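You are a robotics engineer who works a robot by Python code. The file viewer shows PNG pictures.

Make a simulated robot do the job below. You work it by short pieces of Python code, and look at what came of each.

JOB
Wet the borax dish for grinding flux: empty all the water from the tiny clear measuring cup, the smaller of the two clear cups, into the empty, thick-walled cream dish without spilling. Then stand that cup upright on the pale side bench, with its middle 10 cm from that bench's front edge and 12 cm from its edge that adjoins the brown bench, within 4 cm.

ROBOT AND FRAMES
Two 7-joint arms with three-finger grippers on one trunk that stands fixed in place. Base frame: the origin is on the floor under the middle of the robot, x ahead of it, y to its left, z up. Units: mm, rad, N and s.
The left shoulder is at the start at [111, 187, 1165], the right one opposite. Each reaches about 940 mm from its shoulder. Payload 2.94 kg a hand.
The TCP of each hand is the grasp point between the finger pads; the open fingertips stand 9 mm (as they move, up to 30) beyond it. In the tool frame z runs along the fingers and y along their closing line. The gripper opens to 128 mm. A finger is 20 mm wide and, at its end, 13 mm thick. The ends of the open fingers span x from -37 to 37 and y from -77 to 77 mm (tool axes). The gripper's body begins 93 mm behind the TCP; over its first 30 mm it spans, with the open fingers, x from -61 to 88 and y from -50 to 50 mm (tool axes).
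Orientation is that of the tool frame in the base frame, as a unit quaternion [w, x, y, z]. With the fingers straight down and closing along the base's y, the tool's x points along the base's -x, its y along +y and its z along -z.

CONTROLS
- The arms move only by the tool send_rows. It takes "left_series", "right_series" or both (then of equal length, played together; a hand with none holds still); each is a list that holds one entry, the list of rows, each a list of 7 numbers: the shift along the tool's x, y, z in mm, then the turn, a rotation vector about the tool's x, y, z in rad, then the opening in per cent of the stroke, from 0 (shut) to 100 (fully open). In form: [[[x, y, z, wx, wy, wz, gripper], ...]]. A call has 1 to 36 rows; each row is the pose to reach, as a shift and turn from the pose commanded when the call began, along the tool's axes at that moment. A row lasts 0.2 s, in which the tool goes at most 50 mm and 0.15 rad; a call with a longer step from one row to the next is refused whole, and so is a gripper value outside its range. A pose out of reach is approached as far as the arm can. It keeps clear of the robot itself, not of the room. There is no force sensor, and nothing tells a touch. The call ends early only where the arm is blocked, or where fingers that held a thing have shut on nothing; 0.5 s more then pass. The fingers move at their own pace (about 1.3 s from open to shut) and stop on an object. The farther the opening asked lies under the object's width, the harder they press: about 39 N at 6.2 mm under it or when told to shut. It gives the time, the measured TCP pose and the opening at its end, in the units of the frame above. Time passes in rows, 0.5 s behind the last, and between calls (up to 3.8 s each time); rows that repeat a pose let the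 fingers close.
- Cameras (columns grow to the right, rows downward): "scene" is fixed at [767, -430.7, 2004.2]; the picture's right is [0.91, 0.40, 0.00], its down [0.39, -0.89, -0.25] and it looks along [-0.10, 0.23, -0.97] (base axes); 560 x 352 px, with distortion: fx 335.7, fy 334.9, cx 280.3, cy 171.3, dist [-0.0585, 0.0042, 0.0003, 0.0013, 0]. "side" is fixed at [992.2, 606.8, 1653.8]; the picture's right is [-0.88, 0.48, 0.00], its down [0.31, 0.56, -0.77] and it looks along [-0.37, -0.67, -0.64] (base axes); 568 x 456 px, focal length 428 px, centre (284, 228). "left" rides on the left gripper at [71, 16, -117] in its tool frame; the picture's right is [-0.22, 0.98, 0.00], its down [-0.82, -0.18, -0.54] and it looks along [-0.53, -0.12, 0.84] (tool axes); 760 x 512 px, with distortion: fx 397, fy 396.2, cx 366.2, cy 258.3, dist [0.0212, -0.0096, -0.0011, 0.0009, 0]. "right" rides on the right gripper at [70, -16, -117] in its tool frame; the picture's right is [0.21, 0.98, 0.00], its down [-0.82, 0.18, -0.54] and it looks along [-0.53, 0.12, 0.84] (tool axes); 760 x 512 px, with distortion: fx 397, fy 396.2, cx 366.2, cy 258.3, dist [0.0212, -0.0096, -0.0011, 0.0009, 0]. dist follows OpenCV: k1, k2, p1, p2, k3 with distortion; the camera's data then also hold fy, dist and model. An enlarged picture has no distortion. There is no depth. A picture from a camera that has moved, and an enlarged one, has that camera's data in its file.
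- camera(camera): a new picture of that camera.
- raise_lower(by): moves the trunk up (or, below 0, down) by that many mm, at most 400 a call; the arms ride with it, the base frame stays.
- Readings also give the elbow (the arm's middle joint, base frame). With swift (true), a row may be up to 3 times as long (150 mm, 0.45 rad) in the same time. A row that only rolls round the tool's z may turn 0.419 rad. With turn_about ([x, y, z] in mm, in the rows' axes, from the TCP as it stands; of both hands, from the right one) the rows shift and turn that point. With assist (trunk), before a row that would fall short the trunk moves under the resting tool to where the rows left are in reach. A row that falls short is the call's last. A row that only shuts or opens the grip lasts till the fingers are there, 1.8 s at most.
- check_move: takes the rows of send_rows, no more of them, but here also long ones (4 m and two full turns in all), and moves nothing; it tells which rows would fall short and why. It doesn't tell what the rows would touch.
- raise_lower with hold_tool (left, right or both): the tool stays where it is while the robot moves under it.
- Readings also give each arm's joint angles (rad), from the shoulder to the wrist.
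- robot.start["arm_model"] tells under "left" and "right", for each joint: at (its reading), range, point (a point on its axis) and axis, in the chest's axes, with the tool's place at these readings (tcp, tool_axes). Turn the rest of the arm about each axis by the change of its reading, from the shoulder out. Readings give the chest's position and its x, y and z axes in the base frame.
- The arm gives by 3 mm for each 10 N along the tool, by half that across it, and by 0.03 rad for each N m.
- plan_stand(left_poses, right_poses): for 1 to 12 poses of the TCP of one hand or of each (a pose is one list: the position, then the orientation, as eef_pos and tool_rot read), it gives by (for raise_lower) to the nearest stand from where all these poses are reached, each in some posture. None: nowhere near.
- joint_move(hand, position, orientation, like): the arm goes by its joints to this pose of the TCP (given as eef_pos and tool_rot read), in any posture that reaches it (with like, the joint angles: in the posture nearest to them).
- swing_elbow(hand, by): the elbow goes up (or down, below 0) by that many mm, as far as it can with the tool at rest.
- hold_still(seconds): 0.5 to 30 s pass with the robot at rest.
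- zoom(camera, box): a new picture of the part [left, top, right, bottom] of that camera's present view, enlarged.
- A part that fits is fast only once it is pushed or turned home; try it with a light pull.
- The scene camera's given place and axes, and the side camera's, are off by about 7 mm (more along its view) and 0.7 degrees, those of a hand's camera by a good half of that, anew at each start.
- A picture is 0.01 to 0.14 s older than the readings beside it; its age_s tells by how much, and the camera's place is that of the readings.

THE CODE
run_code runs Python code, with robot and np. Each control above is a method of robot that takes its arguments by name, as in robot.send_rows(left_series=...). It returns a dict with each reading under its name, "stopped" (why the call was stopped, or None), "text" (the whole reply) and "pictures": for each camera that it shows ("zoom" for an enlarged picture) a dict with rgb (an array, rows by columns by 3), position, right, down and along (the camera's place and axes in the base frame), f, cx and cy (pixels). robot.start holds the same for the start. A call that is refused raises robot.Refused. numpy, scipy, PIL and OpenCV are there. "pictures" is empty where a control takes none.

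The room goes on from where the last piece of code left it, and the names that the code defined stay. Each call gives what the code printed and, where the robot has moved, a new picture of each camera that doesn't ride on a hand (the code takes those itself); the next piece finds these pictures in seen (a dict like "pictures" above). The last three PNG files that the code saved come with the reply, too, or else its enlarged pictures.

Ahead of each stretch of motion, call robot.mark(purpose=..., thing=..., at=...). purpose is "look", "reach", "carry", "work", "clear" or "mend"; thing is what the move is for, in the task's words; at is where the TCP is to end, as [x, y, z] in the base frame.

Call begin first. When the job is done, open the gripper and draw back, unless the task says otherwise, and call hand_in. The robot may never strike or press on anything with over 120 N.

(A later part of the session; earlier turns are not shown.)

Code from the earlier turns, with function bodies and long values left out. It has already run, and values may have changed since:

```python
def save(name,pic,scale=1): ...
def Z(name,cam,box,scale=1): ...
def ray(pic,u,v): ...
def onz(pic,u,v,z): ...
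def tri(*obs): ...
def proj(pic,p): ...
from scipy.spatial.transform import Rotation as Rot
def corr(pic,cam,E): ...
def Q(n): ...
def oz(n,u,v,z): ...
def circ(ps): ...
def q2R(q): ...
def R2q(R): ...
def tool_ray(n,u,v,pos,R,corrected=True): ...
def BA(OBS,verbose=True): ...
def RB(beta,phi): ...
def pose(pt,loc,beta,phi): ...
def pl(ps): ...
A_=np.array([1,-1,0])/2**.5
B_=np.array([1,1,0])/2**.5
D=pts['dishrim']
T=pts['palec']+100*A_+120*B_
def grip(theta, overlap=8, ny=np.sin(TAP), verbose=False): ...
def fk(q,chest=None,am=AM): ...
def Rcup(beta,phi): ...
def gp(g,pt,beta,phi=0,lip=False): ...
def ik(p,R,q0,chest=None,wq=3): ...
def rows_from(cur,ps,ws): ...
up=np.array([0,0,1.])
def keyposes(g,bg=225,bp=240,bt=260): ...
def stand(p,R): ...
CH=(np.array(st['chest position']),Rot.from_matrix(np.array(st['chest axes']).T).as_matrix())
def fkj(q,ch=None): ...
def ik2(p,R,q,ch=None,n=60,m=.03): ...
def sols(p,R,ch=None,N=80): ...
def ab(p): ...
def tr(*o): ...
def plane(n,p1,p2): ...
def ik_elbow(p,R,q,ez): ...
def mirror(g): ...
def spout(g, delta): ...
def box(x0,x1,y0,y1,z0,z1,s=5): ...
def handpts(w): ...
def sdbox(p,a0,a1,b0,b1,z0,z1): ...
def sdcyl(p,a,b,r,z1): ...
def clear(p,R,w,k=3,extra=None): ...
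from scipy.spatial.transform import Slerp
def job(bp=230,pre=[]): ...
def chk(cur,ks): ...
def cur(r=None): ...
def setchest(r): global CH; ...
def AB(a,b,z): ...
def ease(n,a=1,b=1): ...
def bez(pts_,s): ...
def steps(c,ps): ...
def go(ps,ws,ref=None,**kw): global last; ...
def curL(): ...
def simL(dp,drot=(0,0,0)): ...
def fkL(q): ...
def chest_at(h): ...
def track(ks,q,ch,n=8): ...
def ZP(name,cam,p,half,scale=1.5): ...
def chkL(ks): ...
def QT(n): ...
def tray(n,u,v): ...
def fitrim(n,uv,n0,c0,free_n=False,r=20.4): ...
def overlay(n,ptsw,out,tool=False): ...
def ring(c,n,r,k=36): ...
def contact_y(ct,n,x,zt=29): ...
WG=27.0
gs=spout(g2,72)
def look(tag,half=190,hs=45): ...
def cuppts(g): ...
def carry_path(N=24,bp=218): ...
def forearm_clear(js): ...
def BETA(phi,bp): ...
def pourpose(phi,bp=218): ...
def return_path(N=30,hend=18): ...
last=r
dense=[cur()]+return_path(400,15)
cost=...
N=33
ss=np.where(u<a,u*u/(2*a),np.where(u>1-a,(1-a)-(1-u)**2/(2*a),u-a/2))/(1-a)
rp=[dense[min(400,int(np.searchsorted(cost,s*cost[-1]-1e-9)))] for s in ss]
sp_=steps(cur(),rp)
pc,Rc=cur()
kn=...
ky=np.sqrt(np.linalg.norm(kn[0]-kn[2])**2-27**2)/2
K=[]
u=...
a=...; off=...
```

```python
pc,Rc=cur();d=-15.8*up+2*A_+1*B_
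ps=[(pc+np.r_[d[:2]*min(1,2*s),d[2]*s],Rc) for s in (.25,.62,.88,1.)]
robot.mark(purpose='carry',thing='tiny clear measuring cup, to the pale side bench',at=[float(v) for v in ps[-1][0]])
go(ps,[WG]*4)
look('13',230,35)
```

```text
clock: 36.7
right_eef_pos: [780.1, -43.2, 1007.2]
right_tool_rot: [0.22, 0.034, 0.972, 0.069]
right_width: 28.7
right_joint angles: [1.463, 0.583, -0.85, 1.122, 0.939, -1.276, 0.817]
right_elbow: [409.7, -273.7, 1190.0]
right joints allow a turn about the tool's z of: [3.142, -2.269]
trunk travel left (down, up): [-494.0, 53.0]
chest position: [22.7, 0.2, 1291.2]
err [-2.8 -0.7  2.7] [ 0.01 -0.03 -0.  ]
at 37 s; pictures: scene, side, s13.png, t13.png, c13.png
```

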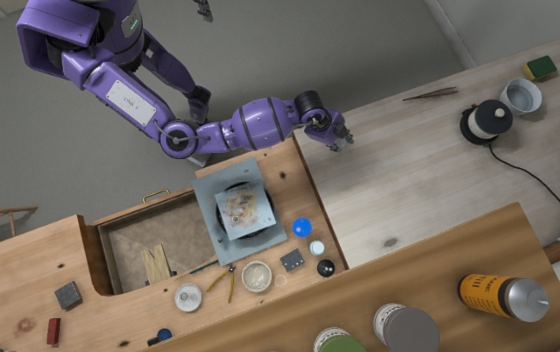

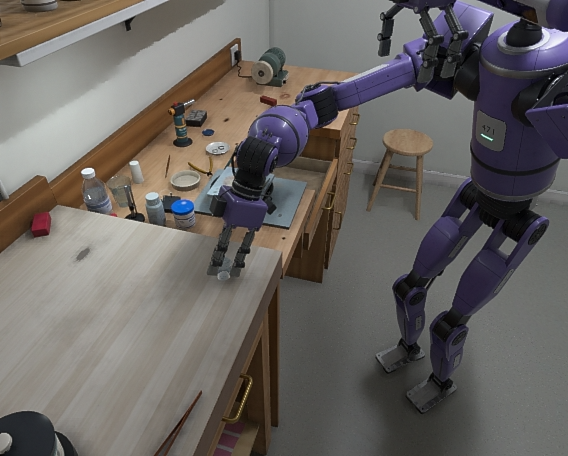

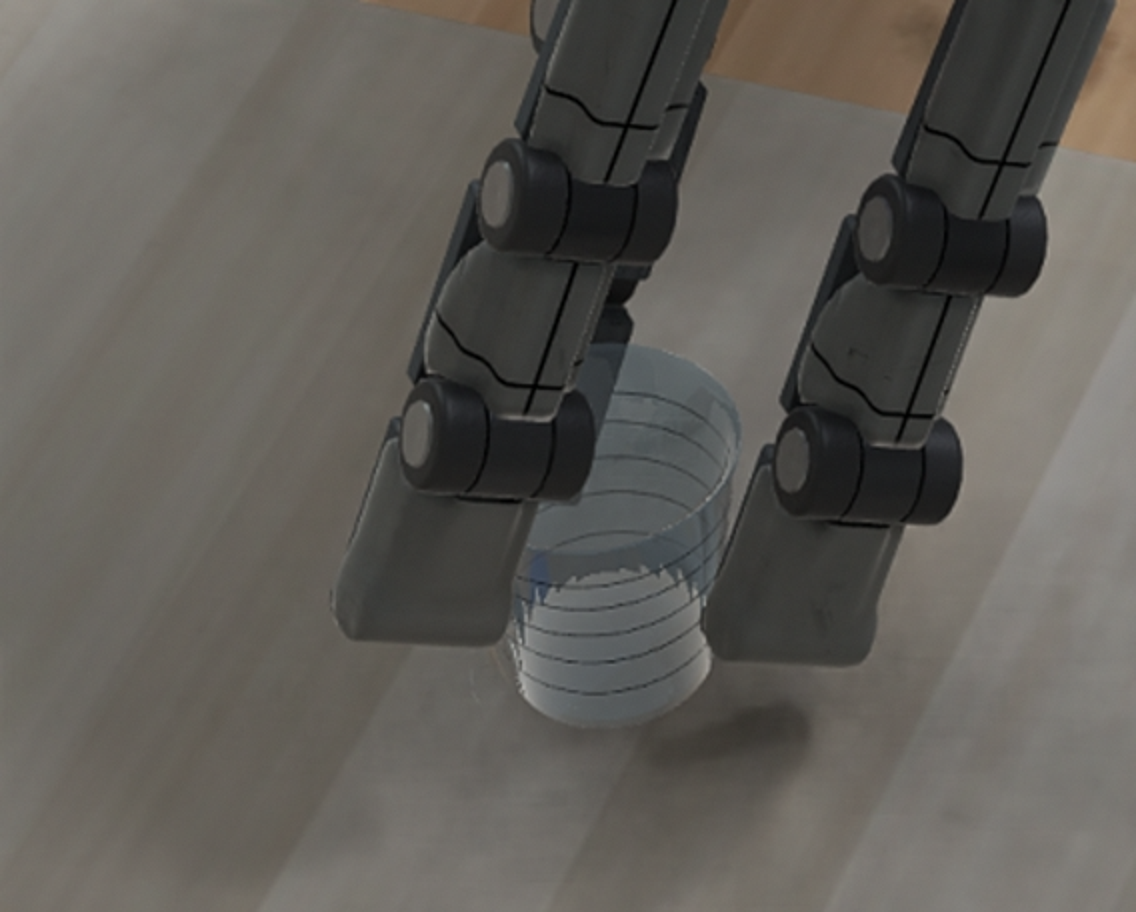

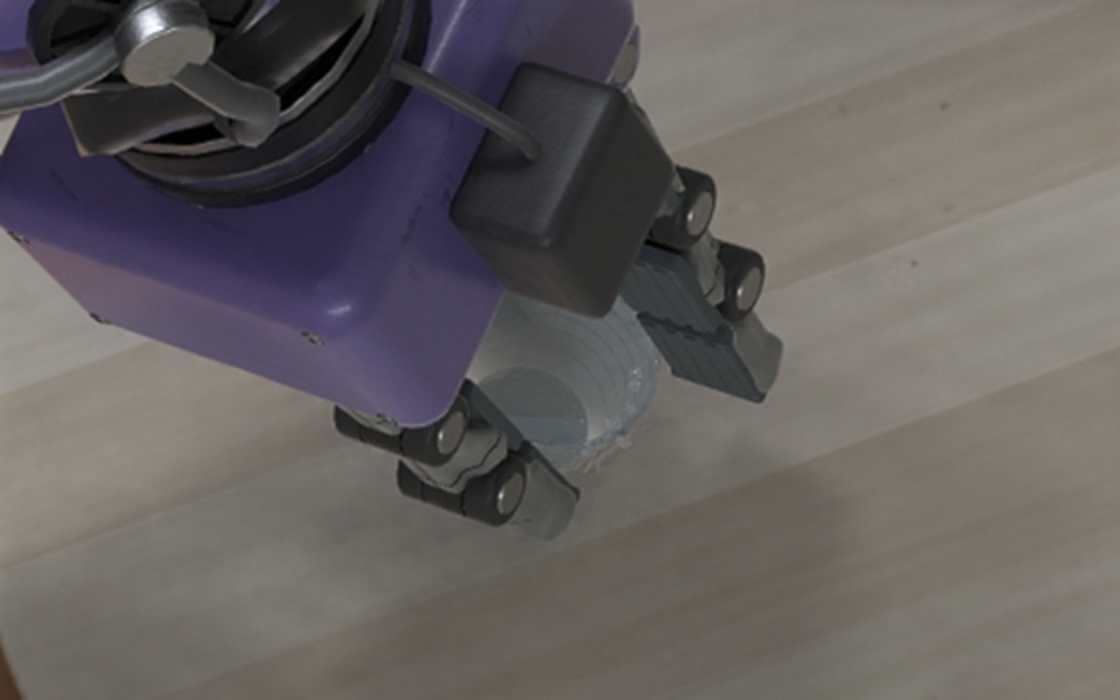

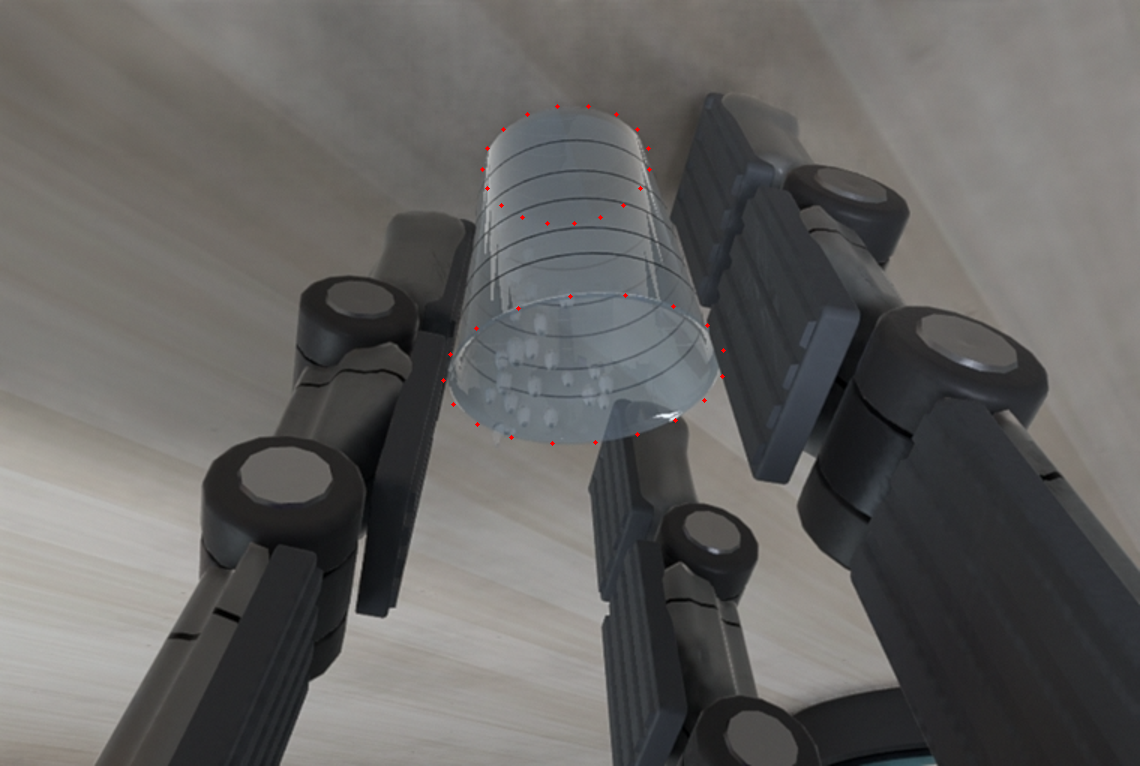

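```python
pc,Rc=cur()
for (a,b),k in zip(((('s13',417,433),('t13',749,285)),(('s13',496,193),('t13',701,208))),([-38.5,26.7,-2.7],[-38.5,26.7,-38.8])):
    p,e=tr(a,b);off=p-(pc+Rc@k);print(p,e,'offset',off.round(1),'cup base',ab(pc+off+Rc@(gs['rim']-41*gs['n'])).round(1))
print(tr(('s12',501,445),('t12',642,319)),tr(('s12',538,332),('t12',619,281)))
print('bench marks',tr(('s12',478,811),('t13',914,263)),tr(('s12',549,893),('t13',944,106)))
```

```text
[ 811.8  -21.7 1031.4] [0.5, 0.5] offset [-2.8 -0.8  1.5] cup base [100.1 118.  960.6]
[ 796.5  -25.  1063.8] [0.6, 0.6] offset [-2.4  0.2  1.6] cup base [ 99.6 118.9 960.7]
(array([ 810.4,  -19.3, 1044.4]), [0.6, 0.6]) (array([ 795. ,  -22.2, 1076.8]), [1.0, 1.0])
bench marks (array([844.3,  27.3, 960.1]), [0.2, 0.2]) (array([837.5,  62.6, 959.9]), [0.3, 0.3])
at 37 s; pictures: none, as the robot has not moved
```

```python
pc,Rc=cur();z=Rc[:,2];pend=pc-75*z+np.array([-65,-35,15.])
Rend=Rot.from_euler('y',-10,degrees=True).as_matrix()@Rc;sl=Slerp([0,1],Rot.from_matrix([Rc,Rend]))
N=8;back=[(bez([pc,pc-45*z,pc-80*z,pend],s),sl(s*s).as_matrix()) for s in ease(N)]
ps=[(pc+1.0*up,Rc),(pc+1.5*up,Rc),(pc+1.5*up,Rc)]+[(p+1.5*up,R) for p,R in back];ws=[33,42,56]+[56+9*(i+1) for i in range(N)]
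cupc=ab(pc+Rc@gs['rim'])
print(steps(cur(),ps),[clear(p,R,w,1)[0][0] for (p,R),w in zip(ps,ws)],[round(float(sdcyl(ab(handpts(min(w,56))@R.T+p),cupc[0],cupc[1],20.4,cupc[2]).min()),1) for (p,R),w in zip(ps,ws)])
print([t[0][0].round(2) for t in track(ps,np.array(last['right_joint angles']),CH,2)])
assert 'every row' in chk(cur(),ps)
robot.mark(purpose='clear',thing='tiny clear measuring cup',at=[float(v) for v in ps[-1][0]])
go(ps,ws)
ZP('s14','side',T+20*up,75,2);ZP('t14','scene',T+20*up,70,2);ZP('u14','scene',AB(290,-190,920),135,2)
```

```text
(np.float64(25.16564988633728), 0.04269313543506031) [9.4, 10.5, 11.9, 18.3, 31.7, 49.4, 67.6, 83.2, 94.7, 105.9, 112.9] [-2.6, 1.3, 7.8, 8.0, 9.3, 19.7, 38.3, 58.1, 77.9, 91.7, 97.9]
[np.float64(1.46), np.float64(1.46), np.float64(1.46), np.float64(1.47), np.float64(1.47), np.float64(1.46), np.float64(1.45), np.float64(1.42), np.float64(1.38), np.float64(1.34), np.float64(1.32)]
clock: 40.2
right_eef_pos: [684.6, -86.5, 1087.3]
right_tool_rot: [0.303, 0.027, 0.95, 0.075]
right_width: 128.0
right_joint angles: [1.321, 0.894, -0.775, 1.801, 0.864, -1.407, 1.101]
right_elbow: [361.6, -386.2, 1197.4]
right joints allow a turn about the tool's z of: [3.142, -2.094]
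trunk travel left (down, up): [-494.0, 53.0]
chest position: [23.2, 0.4, 1291.2]
err [ 2.   0.6 -3.4] [0.32 0.11 0.22]
at 40 s; pictures: scene, side, s14.png, t14.png, u14.png
```

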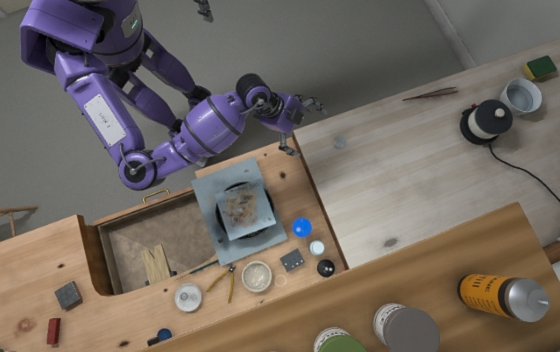

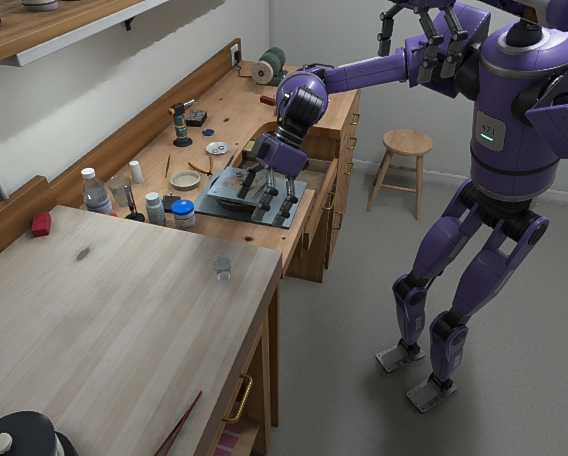

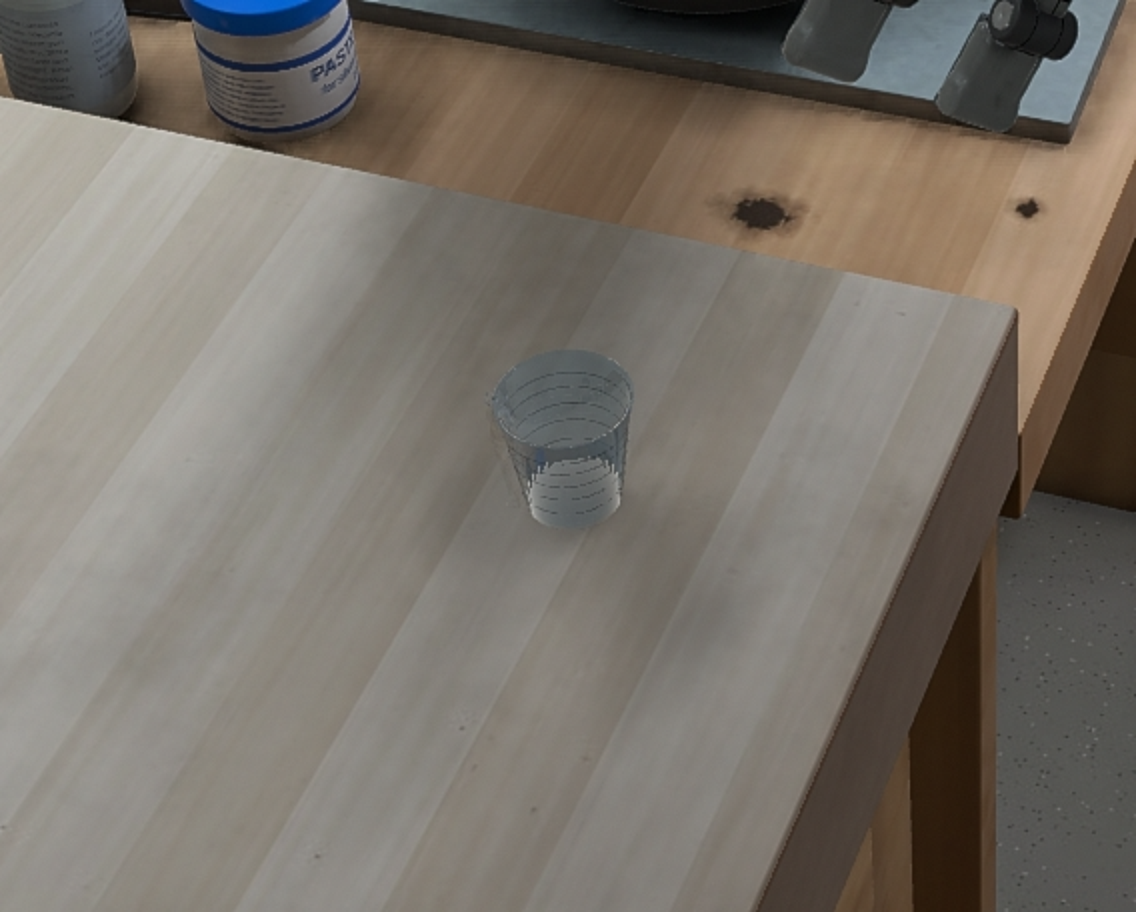

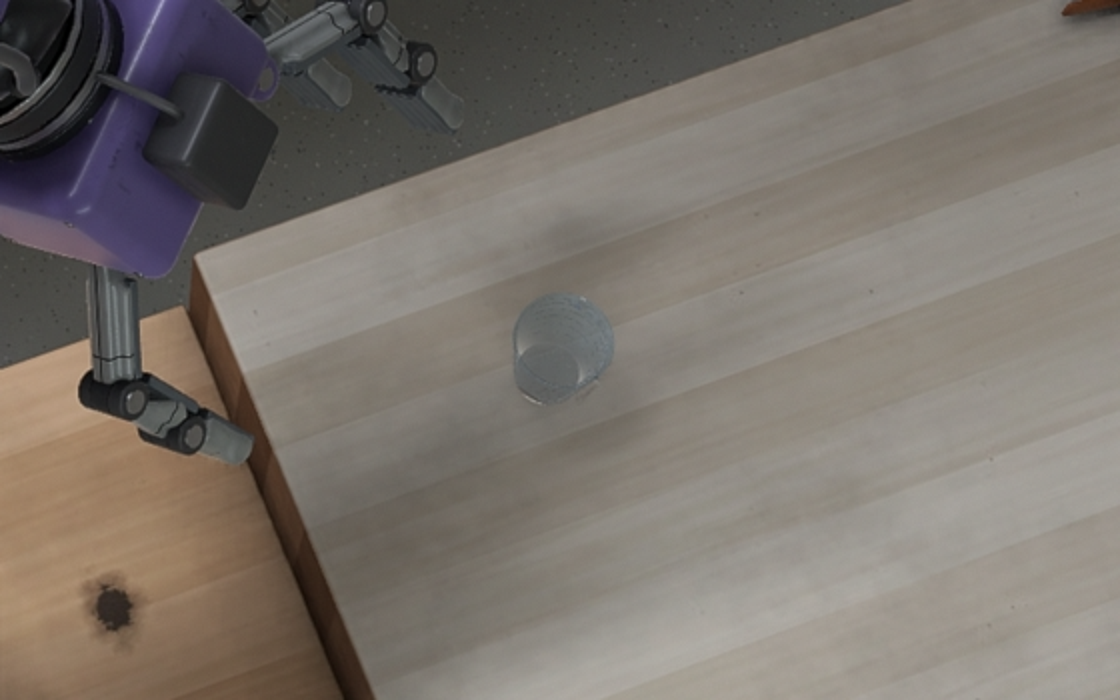

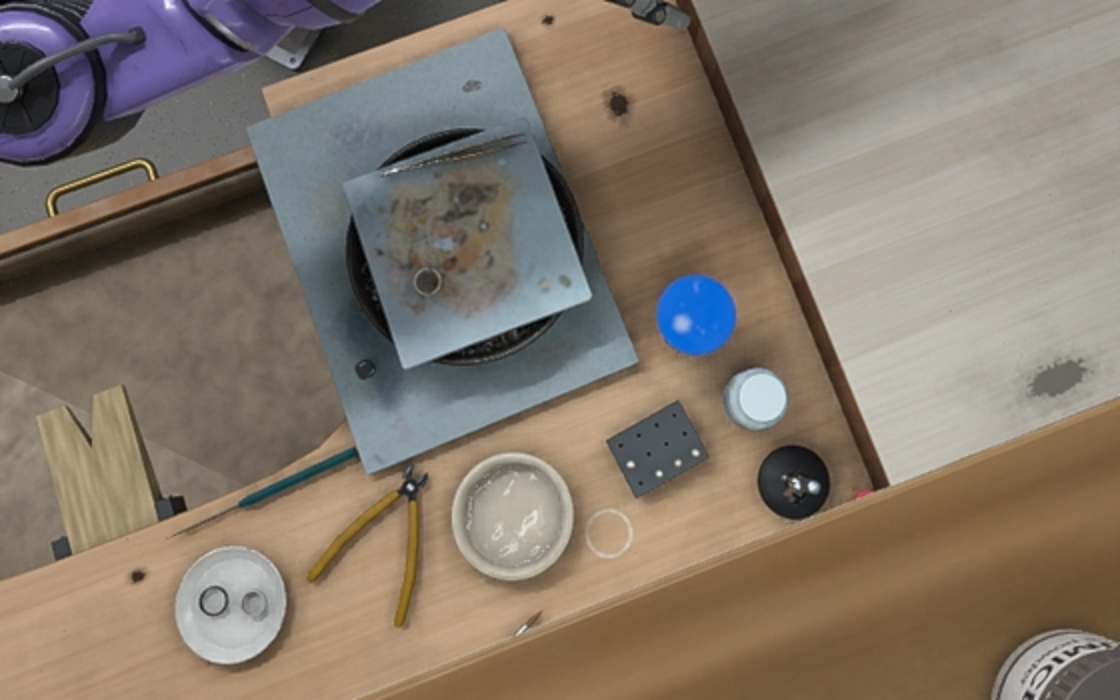

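```python
p,e=tr(('s14',562,399),('t14',564,343));print('rim centre (from front edge, from side edge, z)',ab(p).round(1),e,'base',ab(oz('t14',547,374,960)).round(1))
print('dish moved',(oz('u14',513,516,D[2])-D).round(1))
ZP('d15','scene',D,45,2);ZP('e15','side',D,45,2)
```

```text
rim centre (from front edge, from side edge, z) [ 101.5  117.5 1000.4] [0.0, 0.0] base [100.8 117.4 960. ]
dish moved [0.8 0.6 0. ]
at 40 s; pictures: d15.png, e15.png
```

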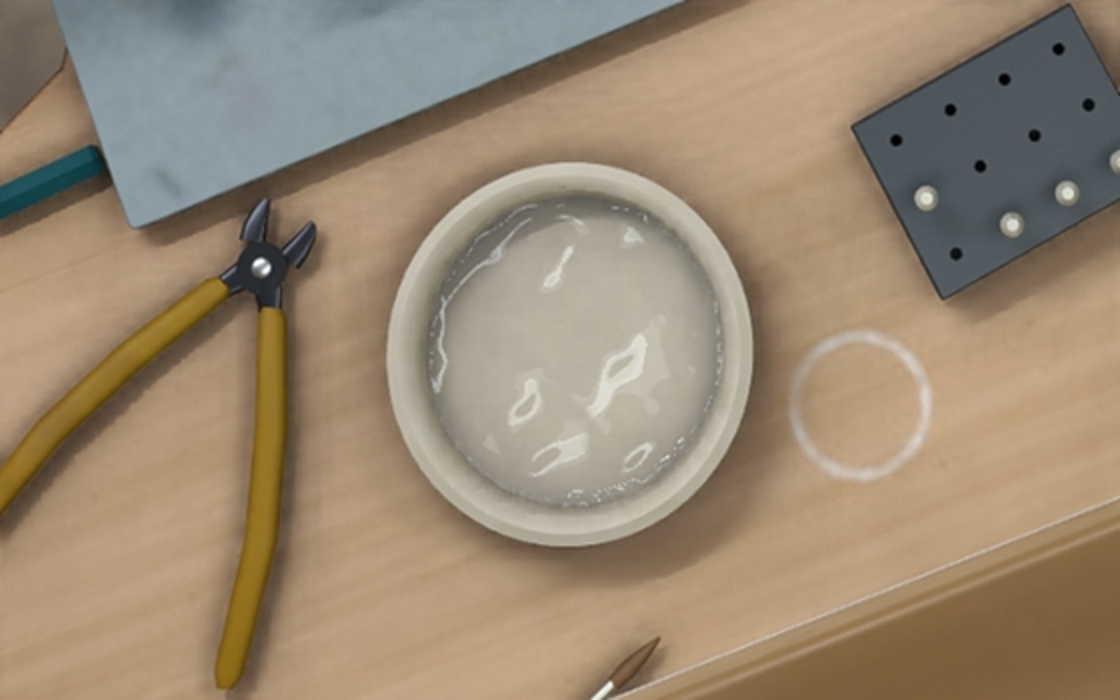

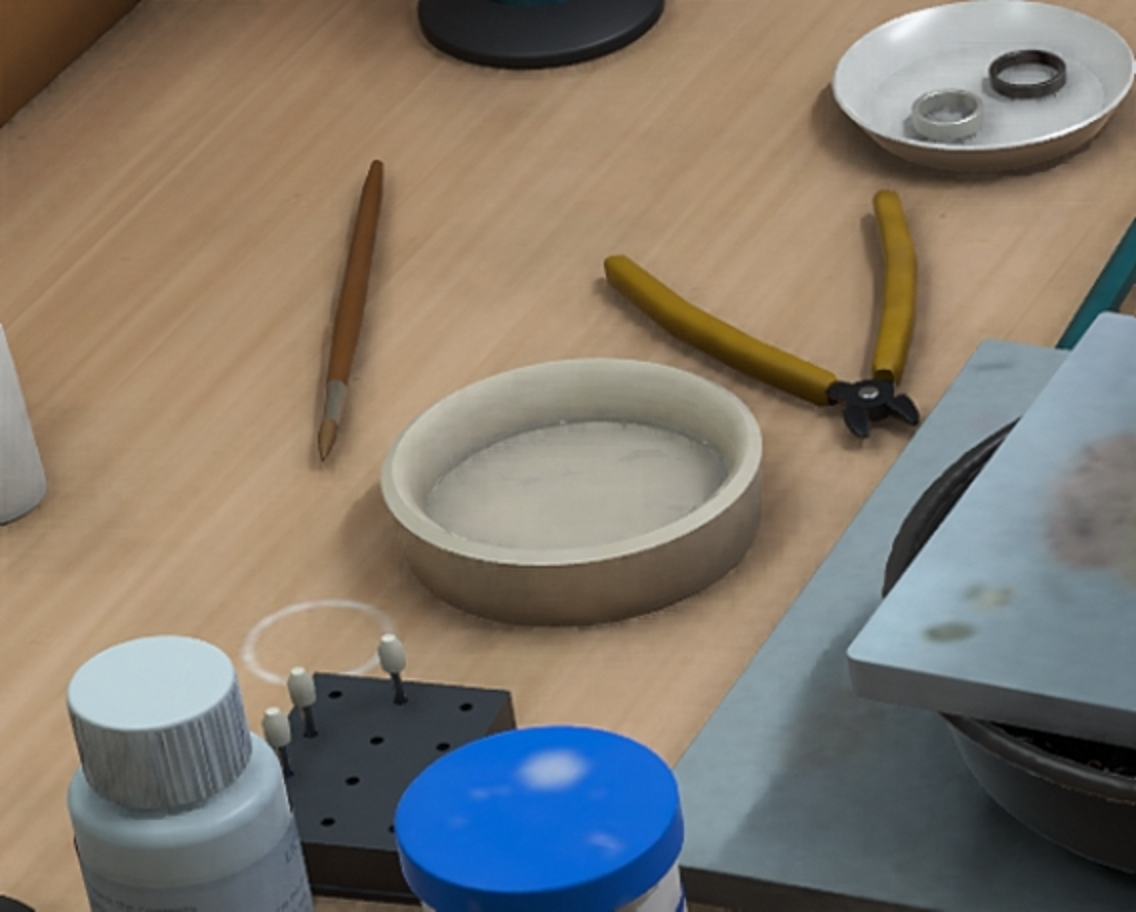

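Request:
hand_in()

```text
Handed in.
```

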